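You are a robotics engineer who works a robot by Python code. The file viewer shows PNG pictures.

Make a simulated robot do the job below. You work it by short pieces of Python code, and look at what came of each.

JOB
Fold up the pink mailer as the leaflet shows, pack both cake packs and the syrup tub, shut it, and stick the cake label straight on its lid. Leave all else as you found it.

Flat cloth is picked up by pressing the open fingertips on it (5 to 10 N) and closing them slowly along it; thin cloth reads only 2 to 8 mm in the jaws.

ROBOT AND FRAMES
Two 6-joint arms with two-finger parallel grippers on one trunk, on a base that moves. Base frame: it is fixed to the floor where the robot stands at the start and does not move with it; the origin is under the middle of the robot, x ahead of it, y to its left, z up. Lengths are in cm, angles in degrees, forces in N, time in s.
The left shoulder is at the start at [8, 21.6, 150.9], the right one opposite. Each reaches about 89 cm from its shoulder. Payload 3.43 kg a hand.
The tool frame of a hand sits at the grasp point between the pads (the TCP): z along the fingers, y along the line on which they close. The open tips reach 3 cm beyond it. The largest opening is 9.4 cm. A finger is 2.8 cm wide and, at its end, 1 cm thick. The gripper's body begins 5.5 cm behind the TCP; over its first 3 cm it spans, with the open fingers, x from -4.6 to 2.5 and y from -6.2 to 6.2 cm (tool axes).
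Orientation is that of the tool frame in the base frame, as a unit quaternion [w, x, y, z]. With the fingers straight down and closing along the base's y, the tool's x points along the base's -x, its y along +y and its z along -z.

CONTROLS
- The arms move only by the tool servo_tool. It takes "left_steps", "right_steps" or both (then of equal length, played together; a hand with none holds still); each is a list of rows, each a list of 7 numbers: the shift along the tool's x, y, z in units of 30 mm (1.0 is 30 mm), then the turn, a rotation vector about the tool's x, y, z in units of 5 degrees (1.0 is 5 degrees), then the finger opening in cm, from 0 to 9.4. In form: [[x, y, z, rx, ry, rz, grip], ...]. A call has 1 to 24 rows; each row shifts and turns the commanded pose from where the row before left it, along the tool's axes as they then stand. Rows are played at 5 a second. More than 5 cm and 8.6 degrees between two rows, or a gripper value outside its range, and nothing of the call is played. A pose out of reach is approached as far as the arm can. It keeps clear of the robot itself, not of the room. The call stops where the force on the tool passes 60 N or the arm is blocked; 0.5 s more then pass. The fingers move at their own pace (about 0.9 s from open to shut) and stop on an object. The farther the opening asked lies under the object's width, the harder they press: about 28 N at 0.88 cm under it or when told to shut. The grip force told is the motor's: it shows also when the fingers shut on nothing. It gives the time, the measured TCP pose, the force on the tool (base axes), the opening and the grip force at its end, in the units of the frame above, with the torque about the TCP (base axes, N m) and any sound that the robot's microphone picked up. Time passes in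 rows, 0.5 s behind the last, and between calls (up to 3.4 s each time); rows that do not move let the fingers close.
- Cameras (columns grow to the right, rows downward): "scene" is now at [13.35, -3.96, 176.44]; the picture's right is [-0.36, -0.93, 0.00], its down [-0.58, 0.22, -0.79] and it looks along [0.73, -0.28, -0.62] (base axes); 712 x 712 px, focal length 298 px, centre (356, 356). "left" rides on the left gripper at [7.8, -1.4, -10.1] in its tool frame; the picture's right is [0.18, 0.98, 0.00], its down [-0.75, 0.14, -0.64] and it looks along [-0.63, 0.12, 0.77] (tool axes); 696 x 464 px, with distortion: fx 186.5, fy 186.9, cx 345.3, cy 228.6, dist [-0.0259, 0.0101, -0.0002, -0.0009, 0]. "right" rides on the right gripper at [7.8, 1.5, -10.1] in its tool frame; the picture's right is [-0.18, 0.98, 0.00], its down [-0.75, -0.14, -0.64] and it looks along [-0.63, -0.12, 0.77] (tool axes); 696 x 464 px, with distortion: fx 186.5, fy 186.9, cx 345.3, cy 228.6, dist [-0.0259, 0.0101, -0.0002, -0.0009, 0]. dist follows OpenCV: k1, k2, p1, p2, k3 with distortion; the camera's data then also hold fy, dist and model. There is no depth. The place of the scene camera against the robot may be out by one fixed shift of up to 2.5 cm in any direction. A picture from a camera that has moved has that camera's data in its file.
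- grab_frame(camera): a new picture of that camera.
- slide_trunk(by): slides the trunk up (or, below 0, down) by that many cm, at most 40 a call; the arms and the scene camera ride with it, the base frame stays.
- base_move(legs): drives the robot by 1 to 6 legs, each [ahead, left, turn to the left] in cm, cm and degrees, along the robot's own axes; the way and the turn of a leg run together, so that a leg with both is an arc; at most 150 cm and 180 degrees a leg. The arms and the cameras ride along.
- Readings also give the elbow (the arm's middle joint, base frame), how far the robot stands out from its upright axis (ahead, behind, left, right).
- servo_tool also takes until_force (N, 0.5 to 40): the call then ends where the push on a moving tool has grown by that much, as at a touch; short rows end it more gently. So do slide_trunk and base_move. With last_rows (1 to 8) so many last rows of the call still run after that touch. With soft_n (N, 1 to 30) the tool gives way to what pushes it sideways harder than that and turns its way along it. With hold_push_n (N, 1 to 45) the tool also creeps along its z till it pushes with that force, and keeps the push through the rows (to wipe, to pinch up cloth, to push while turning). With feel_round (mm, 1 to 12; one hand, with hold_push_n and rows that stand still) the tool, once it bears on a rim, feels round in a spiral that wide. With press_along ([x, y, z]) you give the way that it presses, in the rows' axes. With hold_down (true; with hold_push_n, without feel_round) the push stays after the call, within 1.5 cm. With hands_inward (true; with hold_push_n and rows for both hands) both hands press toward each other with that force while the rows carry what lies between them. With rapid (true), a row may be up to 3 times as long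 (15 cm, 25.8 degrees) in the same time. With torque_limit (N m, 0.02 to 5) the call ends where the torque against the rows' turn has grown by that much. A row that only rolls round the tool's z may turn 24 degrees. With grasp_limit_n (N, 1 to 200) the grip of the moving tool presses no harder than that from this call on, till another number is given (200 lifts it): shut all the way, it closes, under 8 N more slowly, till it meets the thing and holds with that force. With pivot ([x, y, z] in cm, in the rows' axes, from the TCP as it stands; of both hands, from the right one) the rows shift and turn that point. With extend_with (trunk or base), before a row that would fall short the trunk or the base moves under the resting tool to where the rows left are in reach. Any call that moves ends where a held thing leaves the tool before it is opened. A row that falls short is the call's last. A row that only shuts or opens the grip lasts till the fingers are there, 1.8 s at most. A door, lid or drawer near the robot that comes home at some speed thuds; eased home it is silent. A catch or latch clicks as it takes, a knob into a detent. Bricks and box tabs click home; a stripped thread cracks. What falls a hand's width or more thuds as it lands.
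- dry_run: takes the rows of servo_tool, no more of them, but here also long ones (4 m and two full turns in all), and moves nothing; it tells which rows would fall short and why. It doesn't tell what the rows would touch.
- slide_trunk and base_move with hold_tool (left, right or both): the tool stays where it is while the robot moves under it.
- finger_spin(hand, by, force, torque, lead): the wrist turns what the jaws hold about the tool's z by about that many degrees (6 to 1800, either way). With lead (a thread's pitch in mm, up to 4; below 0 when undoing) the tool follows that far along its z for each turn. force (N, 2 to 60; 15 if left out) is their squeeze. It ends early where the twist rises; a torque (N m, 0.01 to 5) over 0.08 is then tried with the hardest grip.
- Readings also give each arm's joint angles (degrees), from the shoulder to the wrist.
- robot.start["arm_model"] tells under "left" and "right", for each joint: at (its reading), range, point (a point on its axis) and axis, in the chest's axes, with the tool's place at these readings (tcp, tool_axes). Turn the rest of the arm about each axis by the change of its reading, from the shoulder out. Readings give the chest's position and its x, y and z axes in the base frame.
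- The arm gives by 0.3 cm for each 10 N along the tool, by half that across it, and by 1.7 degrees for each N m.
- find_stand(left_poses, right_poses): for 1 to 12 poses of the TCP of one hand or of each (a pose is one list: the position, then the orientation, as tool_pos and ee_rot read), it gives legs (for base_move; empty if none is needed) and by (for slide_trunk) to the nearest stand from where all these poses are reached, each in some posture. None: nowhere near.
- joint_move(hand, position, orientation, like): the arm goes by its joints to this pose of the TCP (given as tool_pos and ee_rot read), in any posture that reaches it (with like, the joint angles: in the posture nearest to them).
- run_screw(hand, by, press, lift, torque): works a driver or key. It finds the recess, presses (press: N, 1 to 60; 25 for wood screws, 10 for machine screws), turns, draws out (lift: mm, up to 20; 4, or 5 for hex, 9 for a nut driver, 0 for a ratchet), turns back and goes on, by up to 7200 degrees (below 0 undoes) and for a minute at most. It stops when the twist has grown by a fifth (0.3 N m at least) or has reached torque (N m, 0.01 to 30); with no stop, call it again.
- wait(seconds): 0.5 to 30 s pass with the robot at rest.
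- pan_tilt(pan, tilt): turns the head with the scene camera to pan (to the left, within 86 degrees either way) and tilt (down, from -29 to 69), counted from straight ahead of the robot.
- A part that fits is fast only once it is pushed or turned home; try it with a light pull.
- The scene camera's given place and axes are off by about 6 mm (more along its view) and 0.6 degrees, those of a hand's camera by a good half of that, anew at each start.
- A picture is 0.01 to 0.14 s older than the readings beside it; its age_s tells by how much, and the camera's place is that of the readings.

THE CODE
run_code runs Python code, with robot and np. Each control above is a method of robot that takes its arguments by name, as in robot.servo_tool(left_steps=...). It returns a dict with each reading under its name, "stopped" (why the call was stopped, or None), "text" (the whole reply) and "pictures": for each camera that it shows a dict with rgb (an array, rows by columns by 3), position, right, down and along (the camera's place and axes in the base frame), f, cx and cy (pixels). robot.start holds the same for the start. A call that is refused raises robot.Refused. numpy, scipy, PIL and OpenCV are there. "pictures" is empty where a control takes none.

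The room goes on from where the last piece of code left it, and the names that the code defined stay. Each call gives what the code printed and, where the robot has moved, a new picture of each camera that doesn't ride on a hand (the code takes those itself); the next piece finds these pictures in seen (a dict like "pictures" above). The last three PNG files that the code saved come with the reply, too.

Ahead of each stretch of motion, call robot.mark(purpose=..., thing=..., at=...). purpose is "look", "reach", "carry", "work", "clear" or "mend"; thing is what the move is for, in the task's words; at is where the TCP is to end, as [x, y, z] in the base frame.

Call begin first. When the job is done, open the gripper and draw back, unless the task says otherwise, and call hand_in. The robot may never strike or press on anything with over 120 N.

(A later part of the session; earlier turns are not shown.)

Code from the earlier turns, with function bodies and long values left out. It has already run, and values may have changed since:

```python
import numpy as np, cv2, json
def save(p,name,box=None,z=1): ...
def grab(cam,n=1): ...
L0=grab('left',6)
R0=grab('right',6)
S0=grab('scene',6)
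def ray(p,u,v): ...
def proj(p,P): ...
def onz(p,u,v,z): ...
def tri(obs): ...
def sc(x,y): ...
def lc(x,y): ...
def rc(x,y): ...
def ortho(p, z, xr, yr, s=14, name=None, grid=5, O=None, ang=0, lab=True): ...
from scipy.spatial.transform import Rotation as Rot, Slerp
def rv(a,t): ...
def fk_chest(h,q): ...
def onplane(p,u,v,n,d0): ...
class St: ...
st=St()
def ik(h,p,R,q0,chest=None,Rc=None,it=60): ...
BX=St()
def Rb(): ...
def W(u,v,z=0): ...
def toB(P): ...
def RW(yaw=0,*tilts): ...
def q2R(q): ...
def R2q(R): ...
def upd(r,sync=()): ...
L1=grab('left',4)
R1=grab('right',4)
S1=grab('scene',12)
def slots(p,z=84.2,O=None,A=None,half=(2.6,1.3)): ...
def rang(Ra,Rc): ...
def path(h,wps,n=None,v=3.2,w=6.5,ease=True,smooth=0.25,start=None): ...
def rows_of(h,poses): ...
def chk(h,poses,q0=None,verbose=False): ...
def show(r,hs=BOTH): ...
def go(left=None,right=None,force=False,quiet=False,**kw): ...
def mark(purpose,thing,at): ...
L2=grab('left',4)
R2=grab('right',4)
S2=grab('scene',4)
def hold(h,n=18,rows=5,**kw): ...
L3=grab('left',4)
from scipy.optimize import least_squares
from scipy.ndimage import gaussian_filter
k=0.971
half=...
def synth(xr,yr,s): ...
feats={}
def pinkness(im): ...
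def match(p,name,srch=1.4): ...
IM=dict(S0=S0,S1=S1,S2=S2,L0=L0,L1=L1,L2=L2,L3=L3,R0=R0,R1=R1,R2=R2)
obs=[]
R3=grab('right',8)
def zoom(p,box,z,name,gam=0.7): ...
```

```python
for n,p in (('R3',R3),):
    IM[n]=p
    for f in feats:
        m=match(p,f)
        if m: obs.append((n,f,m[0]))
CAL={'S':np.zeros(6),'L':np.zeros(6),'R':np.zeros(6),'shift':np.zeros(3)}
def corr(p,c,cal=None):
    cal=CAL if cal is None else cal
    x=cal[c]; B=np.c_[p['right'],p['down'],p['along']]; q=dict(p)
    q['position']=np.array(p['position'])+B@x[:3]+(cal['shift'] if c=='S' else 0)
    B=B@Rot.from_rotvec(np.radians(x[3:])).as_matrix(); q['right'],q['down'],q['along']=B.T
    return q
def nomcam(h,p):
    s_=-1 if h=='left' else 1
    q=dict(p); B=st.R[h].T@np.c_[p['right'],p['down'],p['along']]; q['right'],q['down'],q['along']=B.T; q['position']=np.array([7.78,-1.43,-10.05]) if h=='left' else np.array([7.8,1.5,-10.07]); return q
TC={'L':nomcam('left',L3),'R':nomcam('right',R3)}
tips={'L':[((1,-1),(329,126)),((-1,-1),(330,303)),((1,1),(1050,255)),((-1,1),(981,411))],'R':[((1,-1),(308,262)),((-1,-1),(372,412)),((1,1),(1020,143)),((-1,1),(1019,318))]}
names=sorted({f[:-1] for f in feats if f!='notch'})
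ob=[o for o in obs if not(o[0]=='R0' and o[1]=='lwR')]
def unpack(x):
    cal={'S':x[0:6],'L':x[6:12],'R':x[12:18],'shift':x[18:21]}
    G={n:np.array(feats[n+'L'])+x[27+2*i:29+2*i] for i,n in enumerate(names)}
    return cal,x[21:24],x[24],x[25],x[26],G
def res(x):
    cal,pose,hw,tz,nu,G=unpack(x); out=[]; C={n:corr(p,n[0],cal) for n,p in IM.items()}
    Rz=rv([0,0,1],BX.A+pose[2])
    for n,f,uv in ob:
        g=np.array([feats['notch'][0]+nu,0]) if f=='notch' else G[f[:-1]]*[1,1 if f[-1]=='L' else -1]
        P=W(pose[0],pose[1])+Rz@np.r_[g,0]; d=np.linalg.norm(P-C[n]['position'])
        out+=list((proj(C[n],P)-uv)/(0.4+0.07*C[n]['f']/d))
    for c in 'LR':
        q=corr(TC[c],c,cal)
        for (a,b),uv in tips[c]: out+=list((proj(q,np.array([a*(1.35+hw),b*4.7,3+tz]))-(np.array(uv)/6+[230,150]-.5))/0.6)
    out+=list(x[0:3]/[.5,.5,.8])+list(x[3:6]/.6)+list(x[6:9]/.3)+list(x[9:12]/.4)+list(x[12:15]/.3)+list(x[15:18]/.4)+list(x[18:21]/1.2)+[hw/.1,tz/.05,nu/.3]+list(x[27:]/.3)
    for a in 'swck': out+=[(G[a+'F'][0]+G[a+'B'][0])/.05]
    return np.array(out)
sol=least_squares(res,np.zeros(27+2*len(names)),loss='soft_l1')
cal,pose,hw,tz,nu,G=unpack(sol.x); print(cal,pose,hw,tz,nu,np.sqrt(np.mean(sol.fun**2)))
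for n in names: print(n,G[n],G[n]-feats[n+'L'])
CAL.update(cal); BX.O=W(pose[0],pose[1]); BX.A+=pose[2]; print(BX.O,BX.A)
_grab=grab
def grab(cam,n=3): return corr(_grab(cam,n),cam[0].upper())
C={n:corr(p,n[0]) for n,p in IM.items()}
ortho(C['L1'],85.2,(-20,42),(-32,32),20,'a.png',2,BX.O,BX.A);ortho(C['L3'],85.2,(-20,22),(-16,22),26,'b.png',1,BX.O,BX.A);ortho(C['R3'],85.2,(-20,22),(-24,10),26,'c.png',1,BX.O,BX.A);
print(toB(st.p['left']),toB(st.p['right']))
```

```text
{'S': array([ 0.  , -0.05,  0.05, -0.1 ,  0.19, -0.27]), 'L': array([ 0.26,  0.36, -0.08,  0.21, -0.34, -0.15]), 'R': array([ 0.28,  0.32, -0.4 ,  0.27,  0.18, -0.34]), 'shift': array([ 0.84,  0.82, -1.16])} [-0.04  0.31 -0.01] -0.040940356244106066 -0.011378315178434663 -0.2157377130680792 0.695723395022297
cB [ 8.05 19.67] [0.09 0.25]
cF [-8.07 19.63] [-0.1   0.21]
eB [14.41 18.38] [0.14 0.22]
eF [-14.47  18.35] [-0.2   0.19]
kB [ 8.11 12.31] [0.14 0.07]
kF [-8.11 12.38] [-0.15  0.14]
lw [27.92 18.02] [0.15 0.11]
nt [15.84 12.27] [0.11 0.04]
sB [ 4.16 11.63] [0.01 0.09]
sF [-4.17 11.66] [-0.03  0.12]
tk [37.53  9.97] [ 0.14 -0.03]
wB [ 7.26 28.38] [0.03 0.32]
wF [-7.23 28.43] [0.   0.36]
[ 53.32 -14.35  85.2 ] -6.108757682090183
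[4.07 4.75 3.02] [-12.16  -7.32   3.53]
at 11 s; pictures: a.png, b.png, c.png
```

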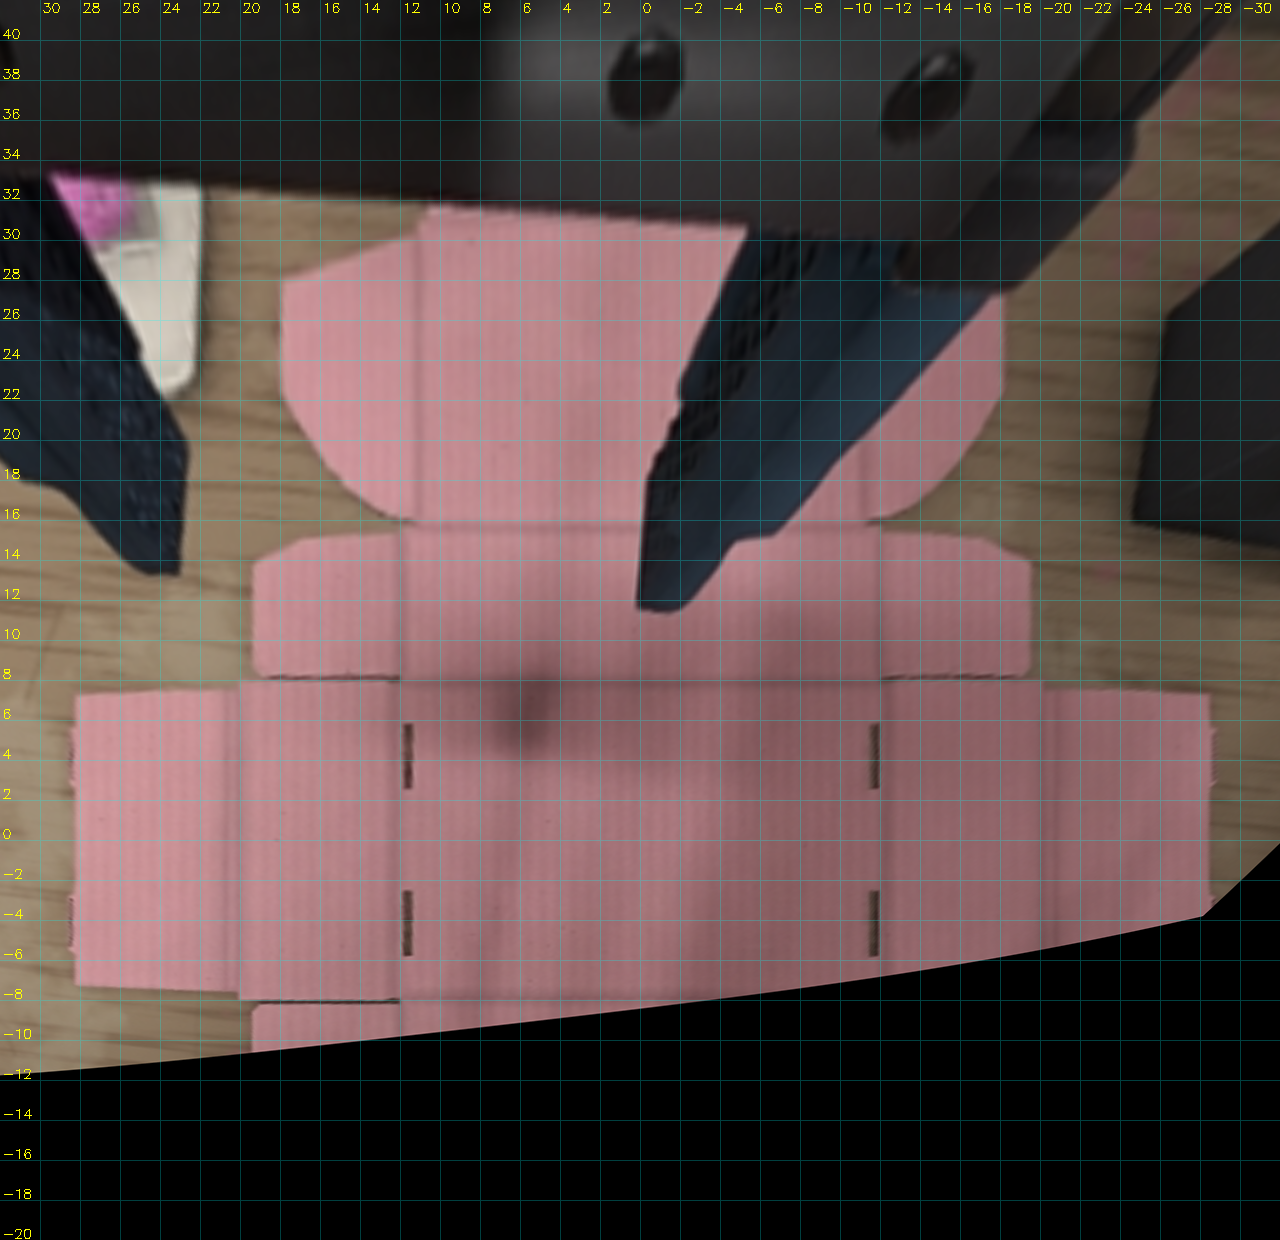

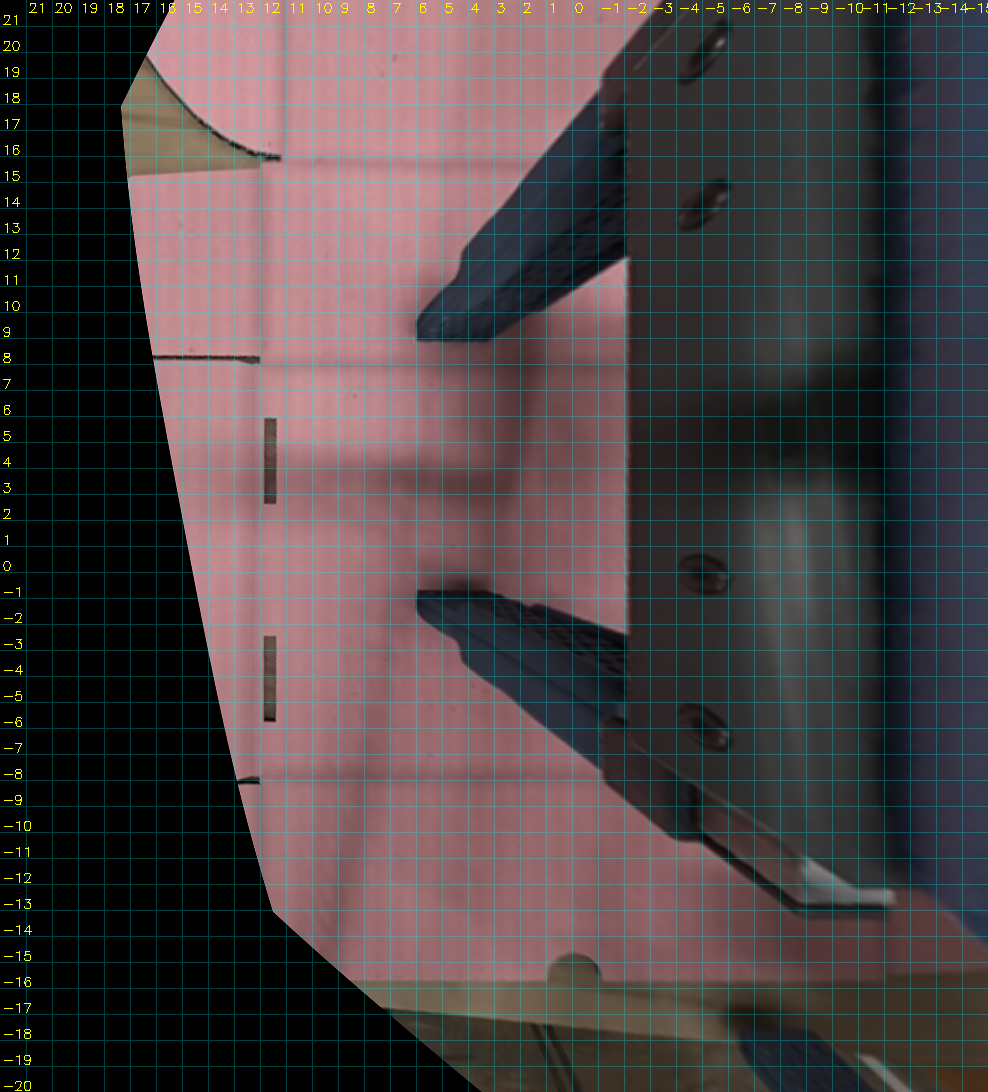

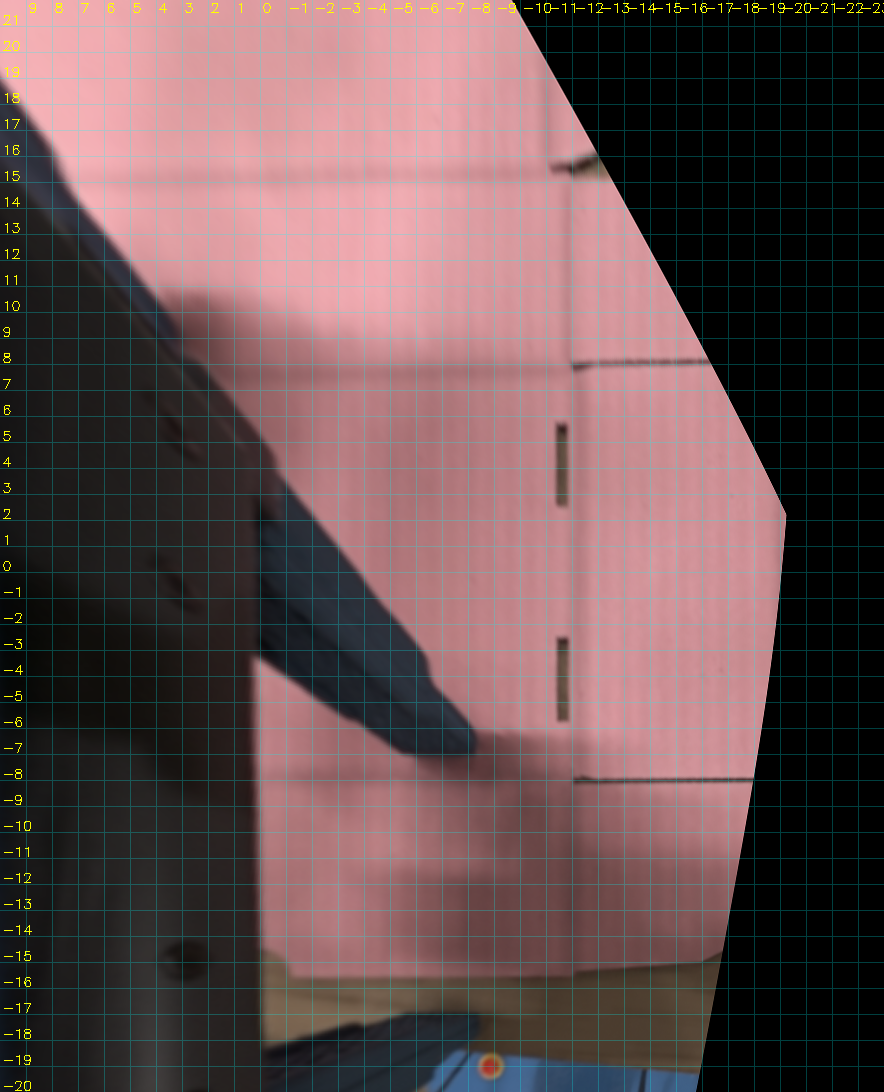

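```python
upd(st.r,('right',))
Rf=RW(90,('v',-1.5))
mark('reach','pink mailer: front wall edge',W(-11.3,-7.3,2.95))
ps=path('right',[(W(-11.35,-7.3,3.3),Rf,None)],n=3,ease=False)
ps+=[(W(-11.35,-7.3,z),Rf,9.4) for z in np.arange(3.2,2.45,-0.1)]
r=go(right=ps,until_force=3)
```

```text
t 13.3 stopped: stopped in row 10 (right hand): the force on the tool changed by as much as was asked; the commanded pose now lies on the row's line, as far along as the tool got
  left B [4.08 4.75 3.02] err [0.01 0.   0.  ] dR 0.0 F [-2.63  2.03 15.3 ] M [ 0.02  0.16 -0.01] w 9.4 gf 0.0 q [-20.  20.   0.  59.   0. -80. -66.]
  right B [-11.45  -7.24   2.93] err [0. 0. 0.] dR 0.0 F [-0.25  0.48  0.2 ] M [ 0.03 -0.01  0.01] w 9.41 gf 0.1 q [-26.  -5.   0.  91.  -1. -85. -68.]
  > right joints allow a turn about the tool's z of: [240.0, -100.0]
  > stopped in row 10 (right hand): the force on the tool changed by as much as was asked; the commanded pose now lies on the row's line, as far along as the tool got
at 13 s; pictures: scene
```

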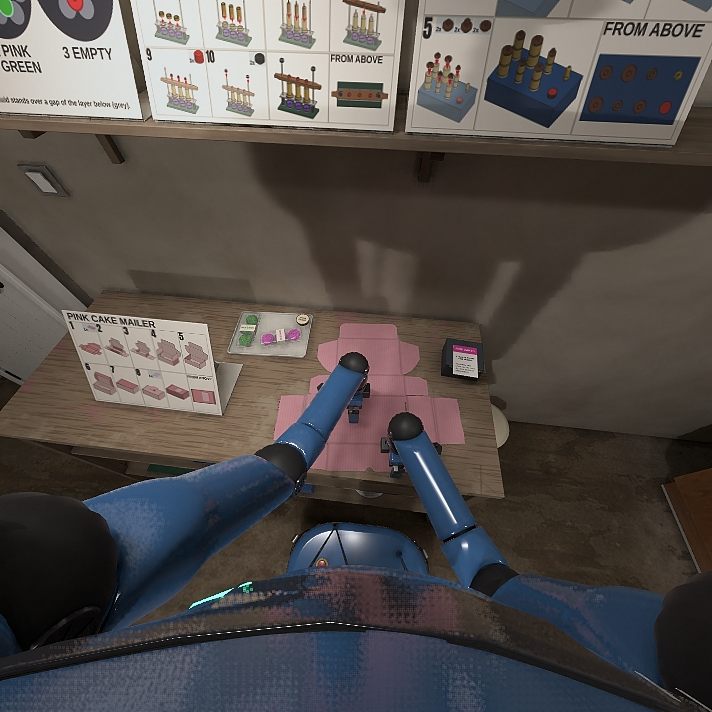

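```python
mark('work','pink mailer: front wall',W(-10.9,-7.3,2.9))
ps=[(W(u,-7.25,2.89),Rf,9.4) for u in np.arange(-11.3,-10.45,0.1)]
r=go(right=ps,until_force=5)
R4=grab('right');zoom(R4,(230,100,470,290),5,'a.png')
```

```text
t 14.8 stopped: stopped in row 5 (right hand): the force on the tool changed by as much as was asked; the commanded pose now lies on the row's line, as far along as the tool got
  left B [4.08 4.75 3.02] err [0.01 0.   0.  ] dR 0.0 F [-3.92  3.7  18.7 ] M [ 0.03  0.17 -0.04] w 9.4 gf 0.1 q [-20.  20.   0.  59.   0. -80. -66.]
  right B [-11.07  -7.15   3.03] err [0. 0. 0.] dR 0.0 F [ 1.1   0.02 -0.3 ] M [-0.01  0.03  0.  ] w 9.41 gf 0.0 q [-26.  -4.   0.  91.  -1. -85. -68.]
  > right joints allow a turn about the tool's z of: [240.0, -100.0]
  > stopped in row 5 (right hand): the force on the tool changed by as much as was asked; the commanded pose now lies on the row's line, as far along as the tool got
at 15 s; pictures: scene, a.png
```

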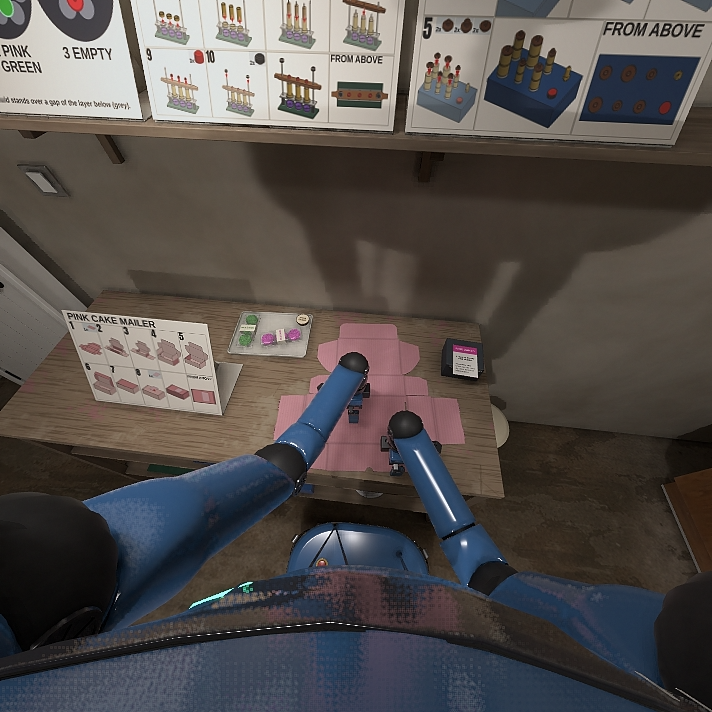

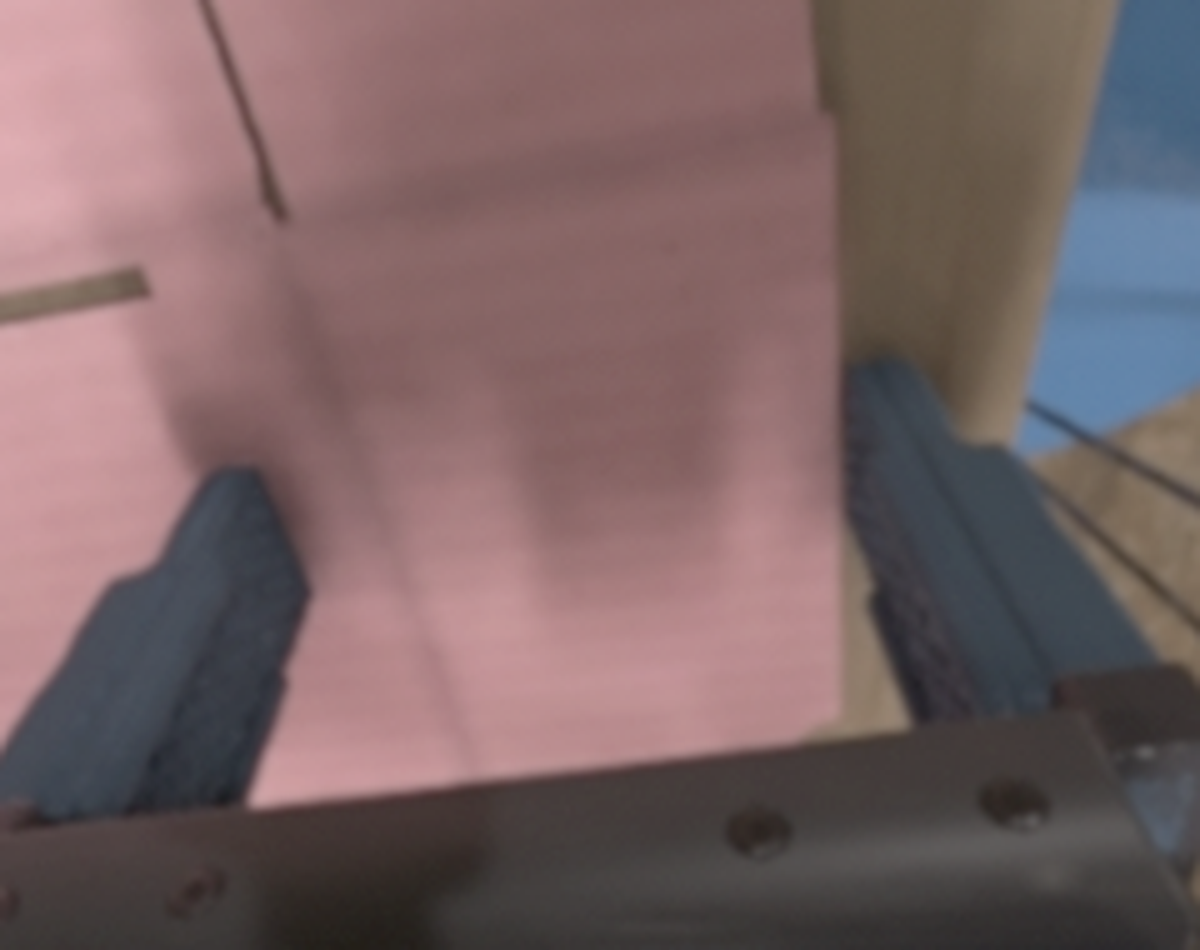

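```python
def tcp_for(Ptip,R,off): return Ptip-R@np.array(off,float)
def fw(th,Rr,v=-7.2,R=Rf,g=9.4,z0=-0.17):
    t=np.radians(th); return (tcp_for(W(-7.85-Rr*np.cos(t),v,z0+Rr*np.sin(t)),R,(0,g/2,3)),R,g)
print(toB(fw(0,7.75)[0]))
ps=[fw(0,7.8,z0=-0.28),fw(0,7.62,z0=-0.28),fw(0,7.5,z0=-0.25),fw(0,7.48,z0=-0.22)]+[fw(t,7.48) for t in (1.5,4,7,11,16,21,26,30)]
mark('work','pink mailer: fold the front wall up',ps[-1][0])
r=go(right=ps)
R4=grab('right');L4=grab('left');zoom(R4,(130,0,570,290),3,'a.png');zoom(L4,(0,0,440,330),3,'b.png')
```

```text
[-10.98  -7.2    2.95]
t 18.3 stopped: None
  left B [4.18 4.68 3.03] err [ 0.11 -0.07  0.01] dR 0.2 F [-1.83  3.02 18.4 ] M [0.09 0.2  0.24] w 9.4 gf 0.2 q [-20.  20.   0.  59.   0. -80. -66.]
  right B [-9.6  -7.25  6.49] err [ 0.1  -0.05 -0.2 ] dR 0.1 F [0.31 0.84 0.9 ] M [-0.02  0.01 -0.01] w 9.41 gf 0.1 q [-25.  -3.   0.  95.  -1. -91. -69.]
  > right joints allow a turn about the tool's z of: [240.0, -100.0]
at 18 s; pictures: scene, a.png, b.png
```

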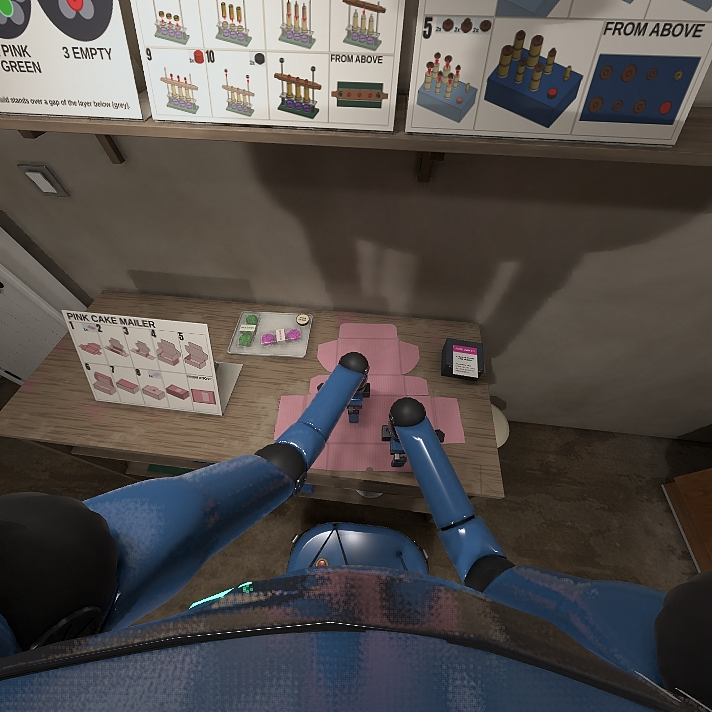

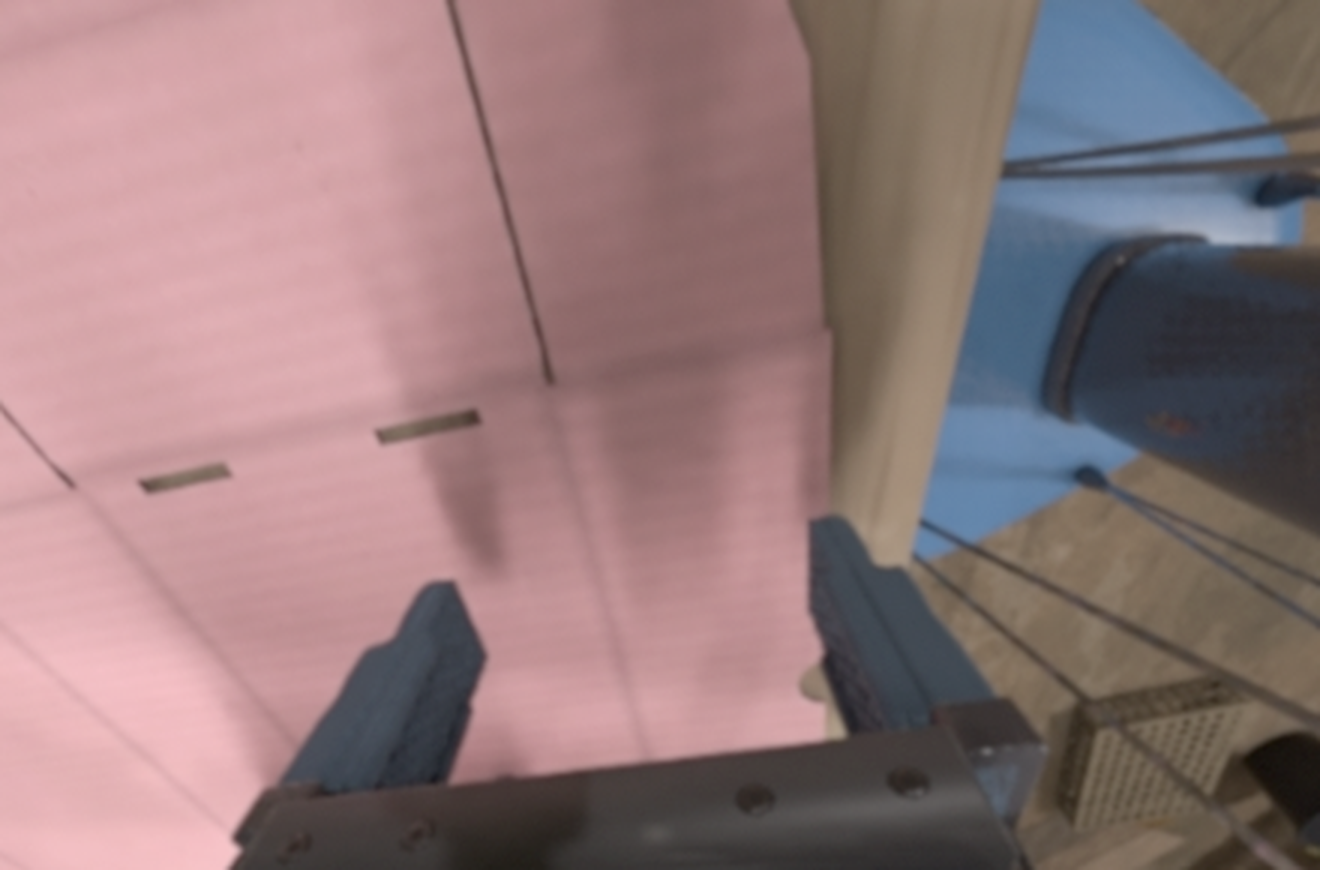

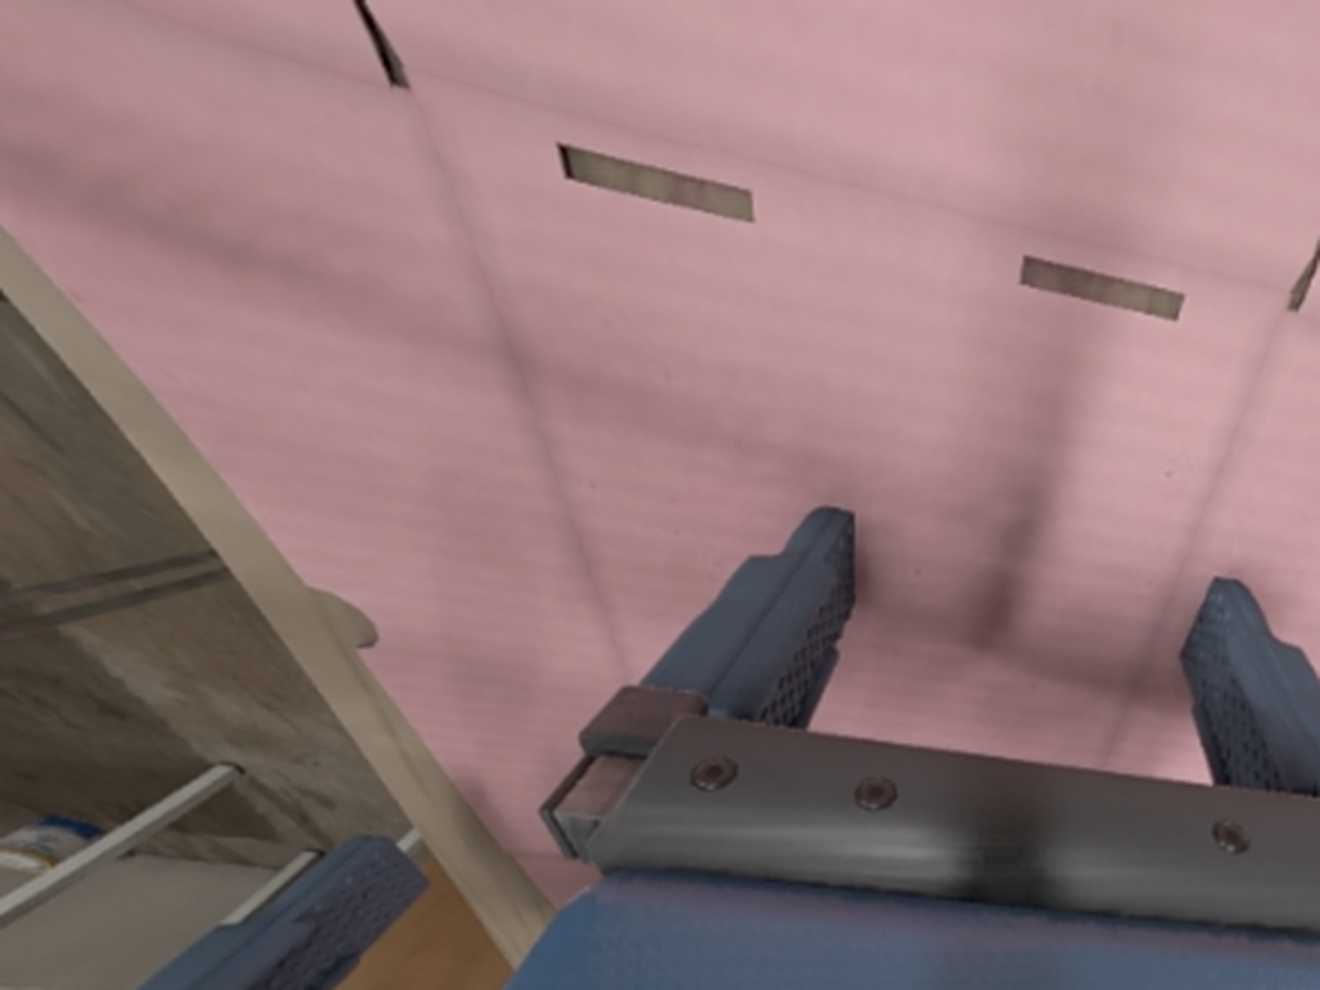

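```python
GF={n+s_:G[n]*[1,1 if s_=='L' else -1] for n in names for s_ in 'LR'}; GF['notch']=np.array([feats['notch'][0]+nu,0])
def fitpose(ps,use=None,apply=False,verbose=True):
    A_=[];B_=[];Wt=[]
    for p in ps:
        for f in (use or feats):
            m=match(p,f)
            if m:
                d=np.linalg.norm(W(*GF[f])-p['position']); A_.append(GF[f]);B_.append(np.array(feats[f])+m[1][:2]);Wt.append(1/(0.05+0.5*d/p['f']))
                if verbose: print(f,B_[-1]-A_[-1],end='; ')
    A_,B_,Wt=map(np.array,(A_,B_,Wt))
    f=lambda x:((A_@rv([0,0,1],x[2])[:2,:2].T+x[:2]-B_)*Wt[:,None]).ravel()
    s_=least_squares(f,[0,0,0.001],loss='soft_l1'); print('\nshift',s_.x,'n',len(A_))
    if apply: BX.O=W(*s_.x[:2]); BX.A+=s_.x[2]
    return s_.x
S4=grab('scene',4)
fitpose([L4]);fitpose([R4]);fitpose([S4])
ortho(R4,85.2,(-20,22),(-24,10),26,'c.png',1,BX.O,BX.A);
```

```text
sFL [ 0.13 -0.12]; sBL [ 0.09 -0.09]; kBL [ 0.11 -0.07]; ntL [ 0.04 -0.14]; tkR [-0.19  0.22]; notch [ 0.12 -0.25]; 
shift [ 0.13 -0.12  0.26] n 6
lwL [-0.15 -1.31]; tkL [-0.24 -0.47]; sBR [ 0.29 -0.01]; ntR [ 0.14 -0.01]; notch [ 0.27 -0.15]; 
shift [ 0.19 -0.13 -0.01] n 5
wFL [0.2  0.09]; wBL [-0.08 -0.07]; eBL [-0.09 -0.02]; cBL [-0.14 -0.  ]; lwL [-0.1   0.09]; tkL [ 0.21 -0.27]; wFR [ 0.2  -0.04]; wBR [ 0.22 -0.03]; eBR [0.11 0.02]; cBR [0.11 0.05]; lwR [0.2  0.11]; ntR [0.04 0.19]; tkR [0.11 0.12]; notch [ 0.12 -0.2 ]; 
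shift [ 0.07 -0.03  0.2 ] n 14
at 18 s; pictures: c.png
```

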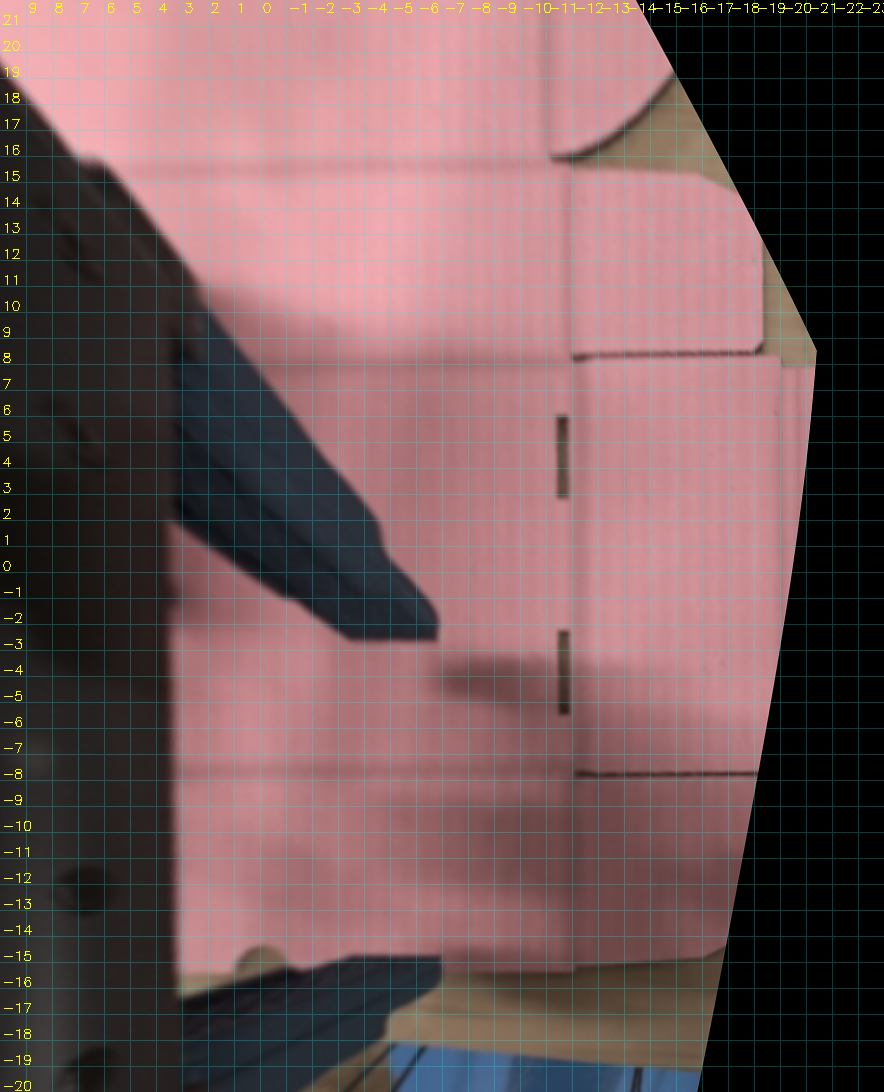

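```python
BX.O=W(0.14,-0.11); BX.A+=0.23
upd(st.r,('right',))
Rf=RW(90,('v',-1.5))
mark('mend','pink mailer: front wall edge',W(-11.2,-7.2,2.95))
ps=path('right',[(W(-11.25,-7.2,4.5),Rf,None),(W(-11.25,-7.2,3.25),Rf,None)],n=5)
go(right=ps,quiet=True)
ps=[(W(-11.25,-7.2,z),Rf,9.4) for z in np.arange(3.15,2.45,-0.1)]
r=go(right=ps,until_force=3)
def push(h,poses,n,dirW,**kw):
    d=st.cR[h].T@np.asarray(dirW,float); d/=np.linalg.norm(d)
    return go(**{h:poses},hold_push_n=n,press_along=[float(x) for x in d],**kw)
U=Rb()[:,0]
r=push('right',[(st.cp['right']+[0,0,-0.03],st.cR['right'],9.4)]*4,4,U)
```

```text
t 21.2 stopped: stopped in row 6 (right hand): the force on the tool changed by as much as was asked; the commanded pose now lies on the row's line, as far along as the tool got
  left B [4.06 4.76 3.03] err [ 0.11 -0.08  0.01] dR 0.1 F [ 0.11  2.83 18.4 ] M [0.08 0.24 0.26] w 9.4 gf 0.1 q [-20.  20.   0.  59.   0. -80. -66.]
  right B [-11.29  -7.24   3.01] err [0. 0. 0.] dR 0.0 F [ 0.19  0.12 -0.4 ] M [0.03 0.   0.03] w 9.41 gf 0.0 q [-26.  -5.   0.  91.  -0. -85. -69.]
  > right joints allow a turn about the tool's z of: [240.0, -100.0]
  > stopped in row 6 (right hand): the force on the tool changed by as much as was asked; the commanded pose now lies on the row's line, as far along as the tool got
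t 22.2 stopped: None
  left B [4.06 4.77 3.03] err [ 0.11 -0.07  0.01] dR 0.1 F [ 0.84  2.6  16.6 ] M [0.06 0.21 0.25] w 9.4 gf 0.2 q [-20.  21.   0.  59.   0. -79. -66.]
  right B [-10.95  -7.13   2.9 ] err [0. 0. 0.] dR 0.0 F [-3.95  1.3   2.3 ] M [ 0.04 -0.03 -0.01] w 9.41 gf 0.2 q [-26.  -4.   0.  90.  -0. -85. -69.]
  > right joints allow a turn about the tool's z of: [240.0, -100.0]
at 22 s; pictures: scene
```

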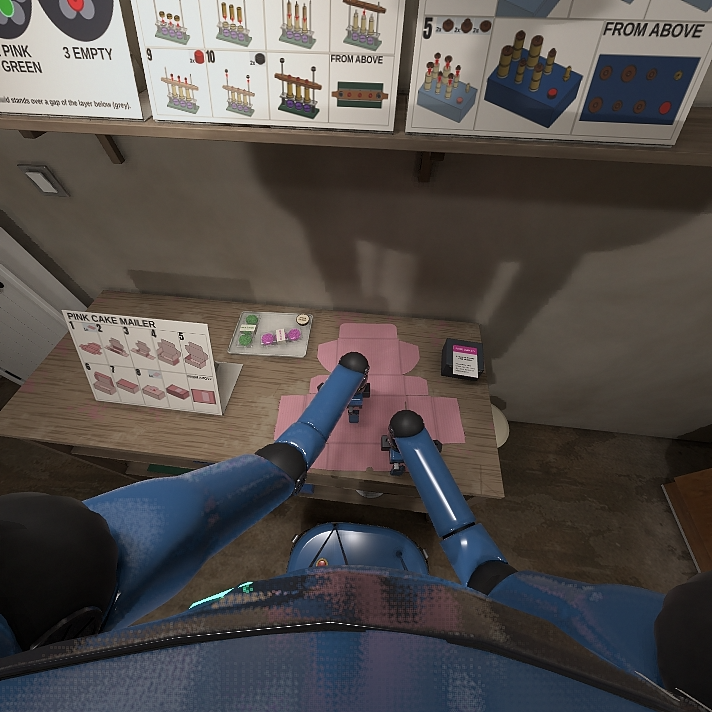

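```python
mark('work','pink mailer: fold the front wall up',W(-10.9,-7.2,3.6))
p0=st.cp['right'].copy();R0_=st.cR['right']
r=push('right',[(p0+[0,0,z],R0_,9.4) for z in (0.05,0.15,0.3,0.5,0.7)],5,U)
R4=grab('right');L4=grab('left');zoom(R4,(230,50,470,290),4,'a.png');zoom(L4,(0,0,440,330),3,'b.png')
```

```text
t 23.5 stopped: None
  left B [4.08 4.74 3.03] err [ 0.13 -0.1   0.01] dR 0.2 F [-0.67  2.64 17.2 ] M [-0.    0.23  0.27] w 9.36 gf 0.1 q [-20.  20.   0.  59.   0. -79. -65.]
  right B [-10.95  -7.21   3.48] err [0. 0. 0.] dR 0.0 F [-3.67  0.53 -0.2 ] M [0.   0.05 0.01] w 9.41 gf 0.0 q [-25.  -4.   0.  91.  -0. -86. -69.]
  > right joints allow a turn about the tool's z of: [240.0, -100.0]
at 24 s; pictures: scene, a.png, b.png
```

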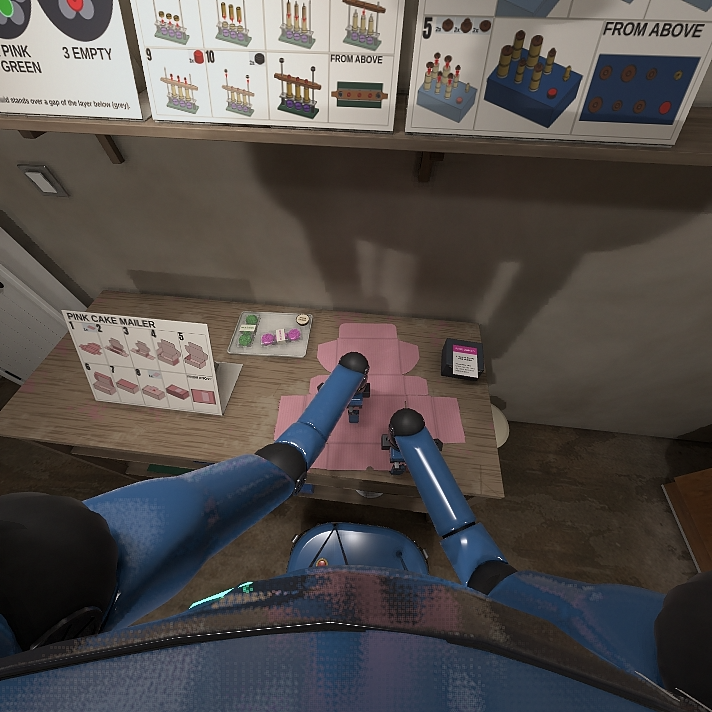

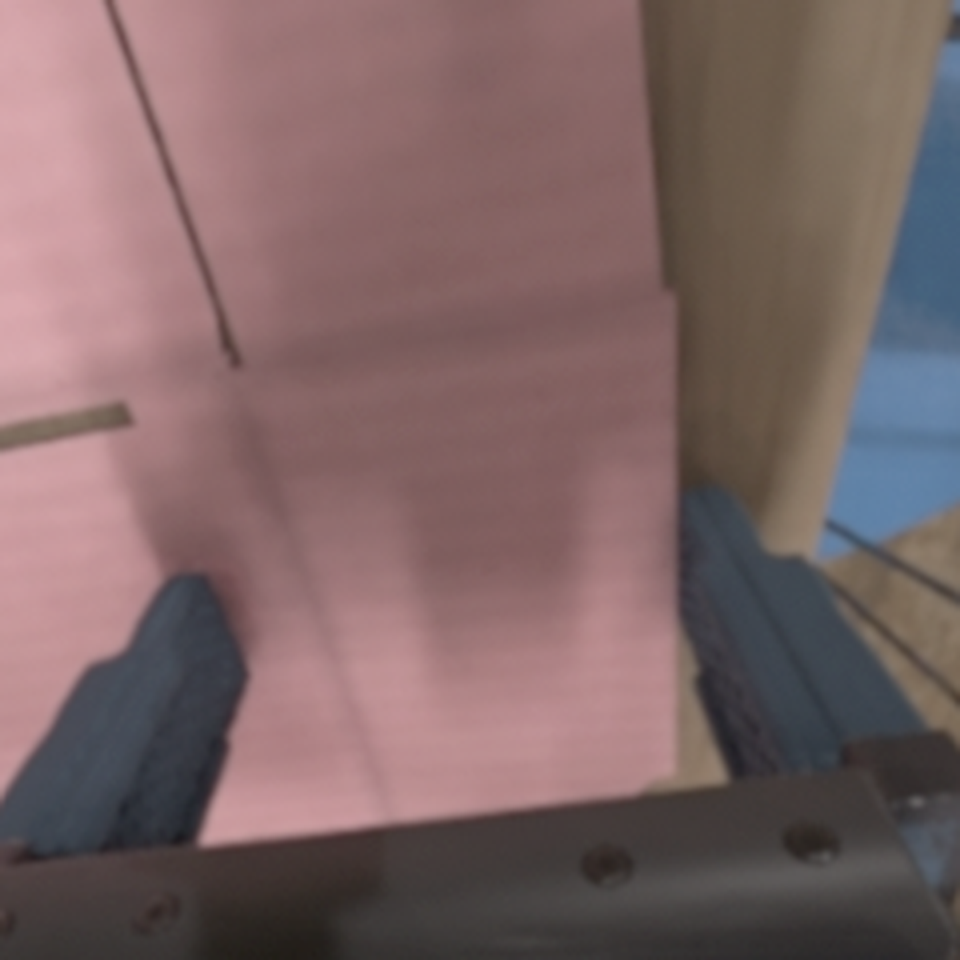

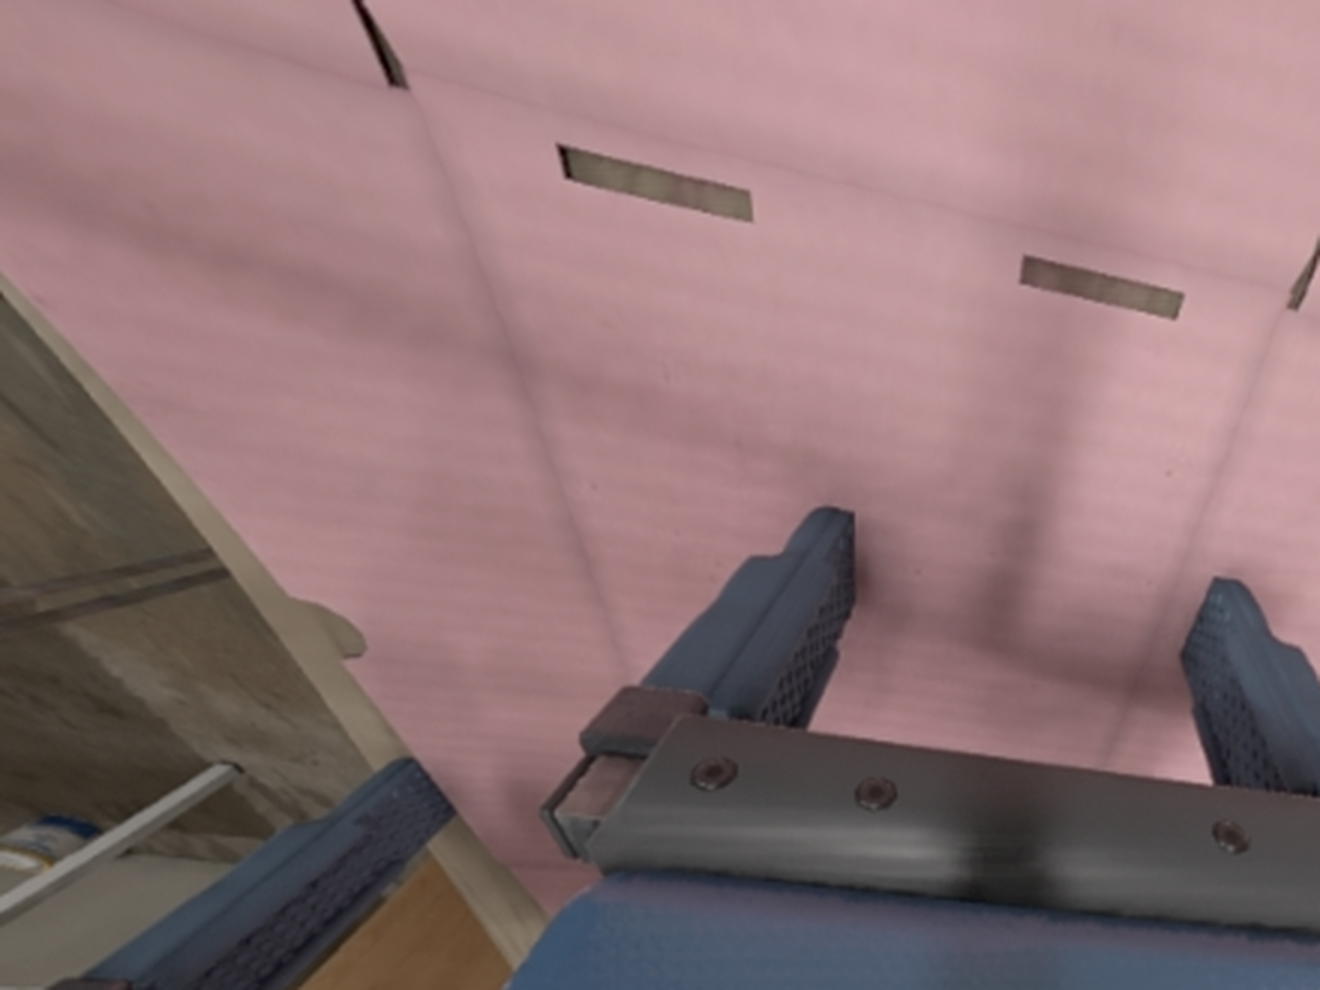

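```python
Z=np.array([0,0,1.])
tip=toB(st.p['right']+st.R['right']@[0,4.7,3]); print(tip)
th0=np.degrees(np.arctan2(tip[2]+0.15,-7.85-tip[0])); Rr=np.hypot(tip[2]+0.15,-7.85-tip[0]); print(th0,Rr)
ps=[fw(t,Rr-0.04,R=st.cR['right'],z0=-0.15) for t in (6,8.5,11.5,15,19,23,27,31,35,38,40)]
mark('work','pink mailer: fold the front wall up',ps[-1][0])
r=push('right',ps,5,U*np.cos(0.3)-Z*np.sin(0.3))
print(toB(st.p['right']+st.R['right']@[0,4.7,3]))
R4=grab('right');L4=grab('left');zoom(R4,(130,0,570,290),3,'a.png');zoom(L4,(0,0,440,400),3,'b.png')
```

```text
[-15.57  -7.2    0.36]
3.800594553102032 7.736698211959058
t 26.1 stopped: None
  left B [4.11 4.73 3.03] err [ 0.16 -0.11  0.01] dR 0.3 F [-0.36  1.57 17.7 ] M [0.09 0.22 0.34] w 9.36 gf 0.0 q [-20.  20.   0.  59.   0. -79. -65.]
  right B [-9.   -7.11  8.12] err [0. 0. 0.] dR 0.0 F [-0.38  0.77  0.6 ] M [ 0.    0.   -0.01] w 9.41 gf 0.1 q [-24.  -2.   0.  97.  -0. -94. -70.]
  > right joints allow a turn about the tool's z of: [240.0, -100.0]
[-13.61  -7.11   4.99]
at 26 s; pictures: scene, a.png, b.png
```

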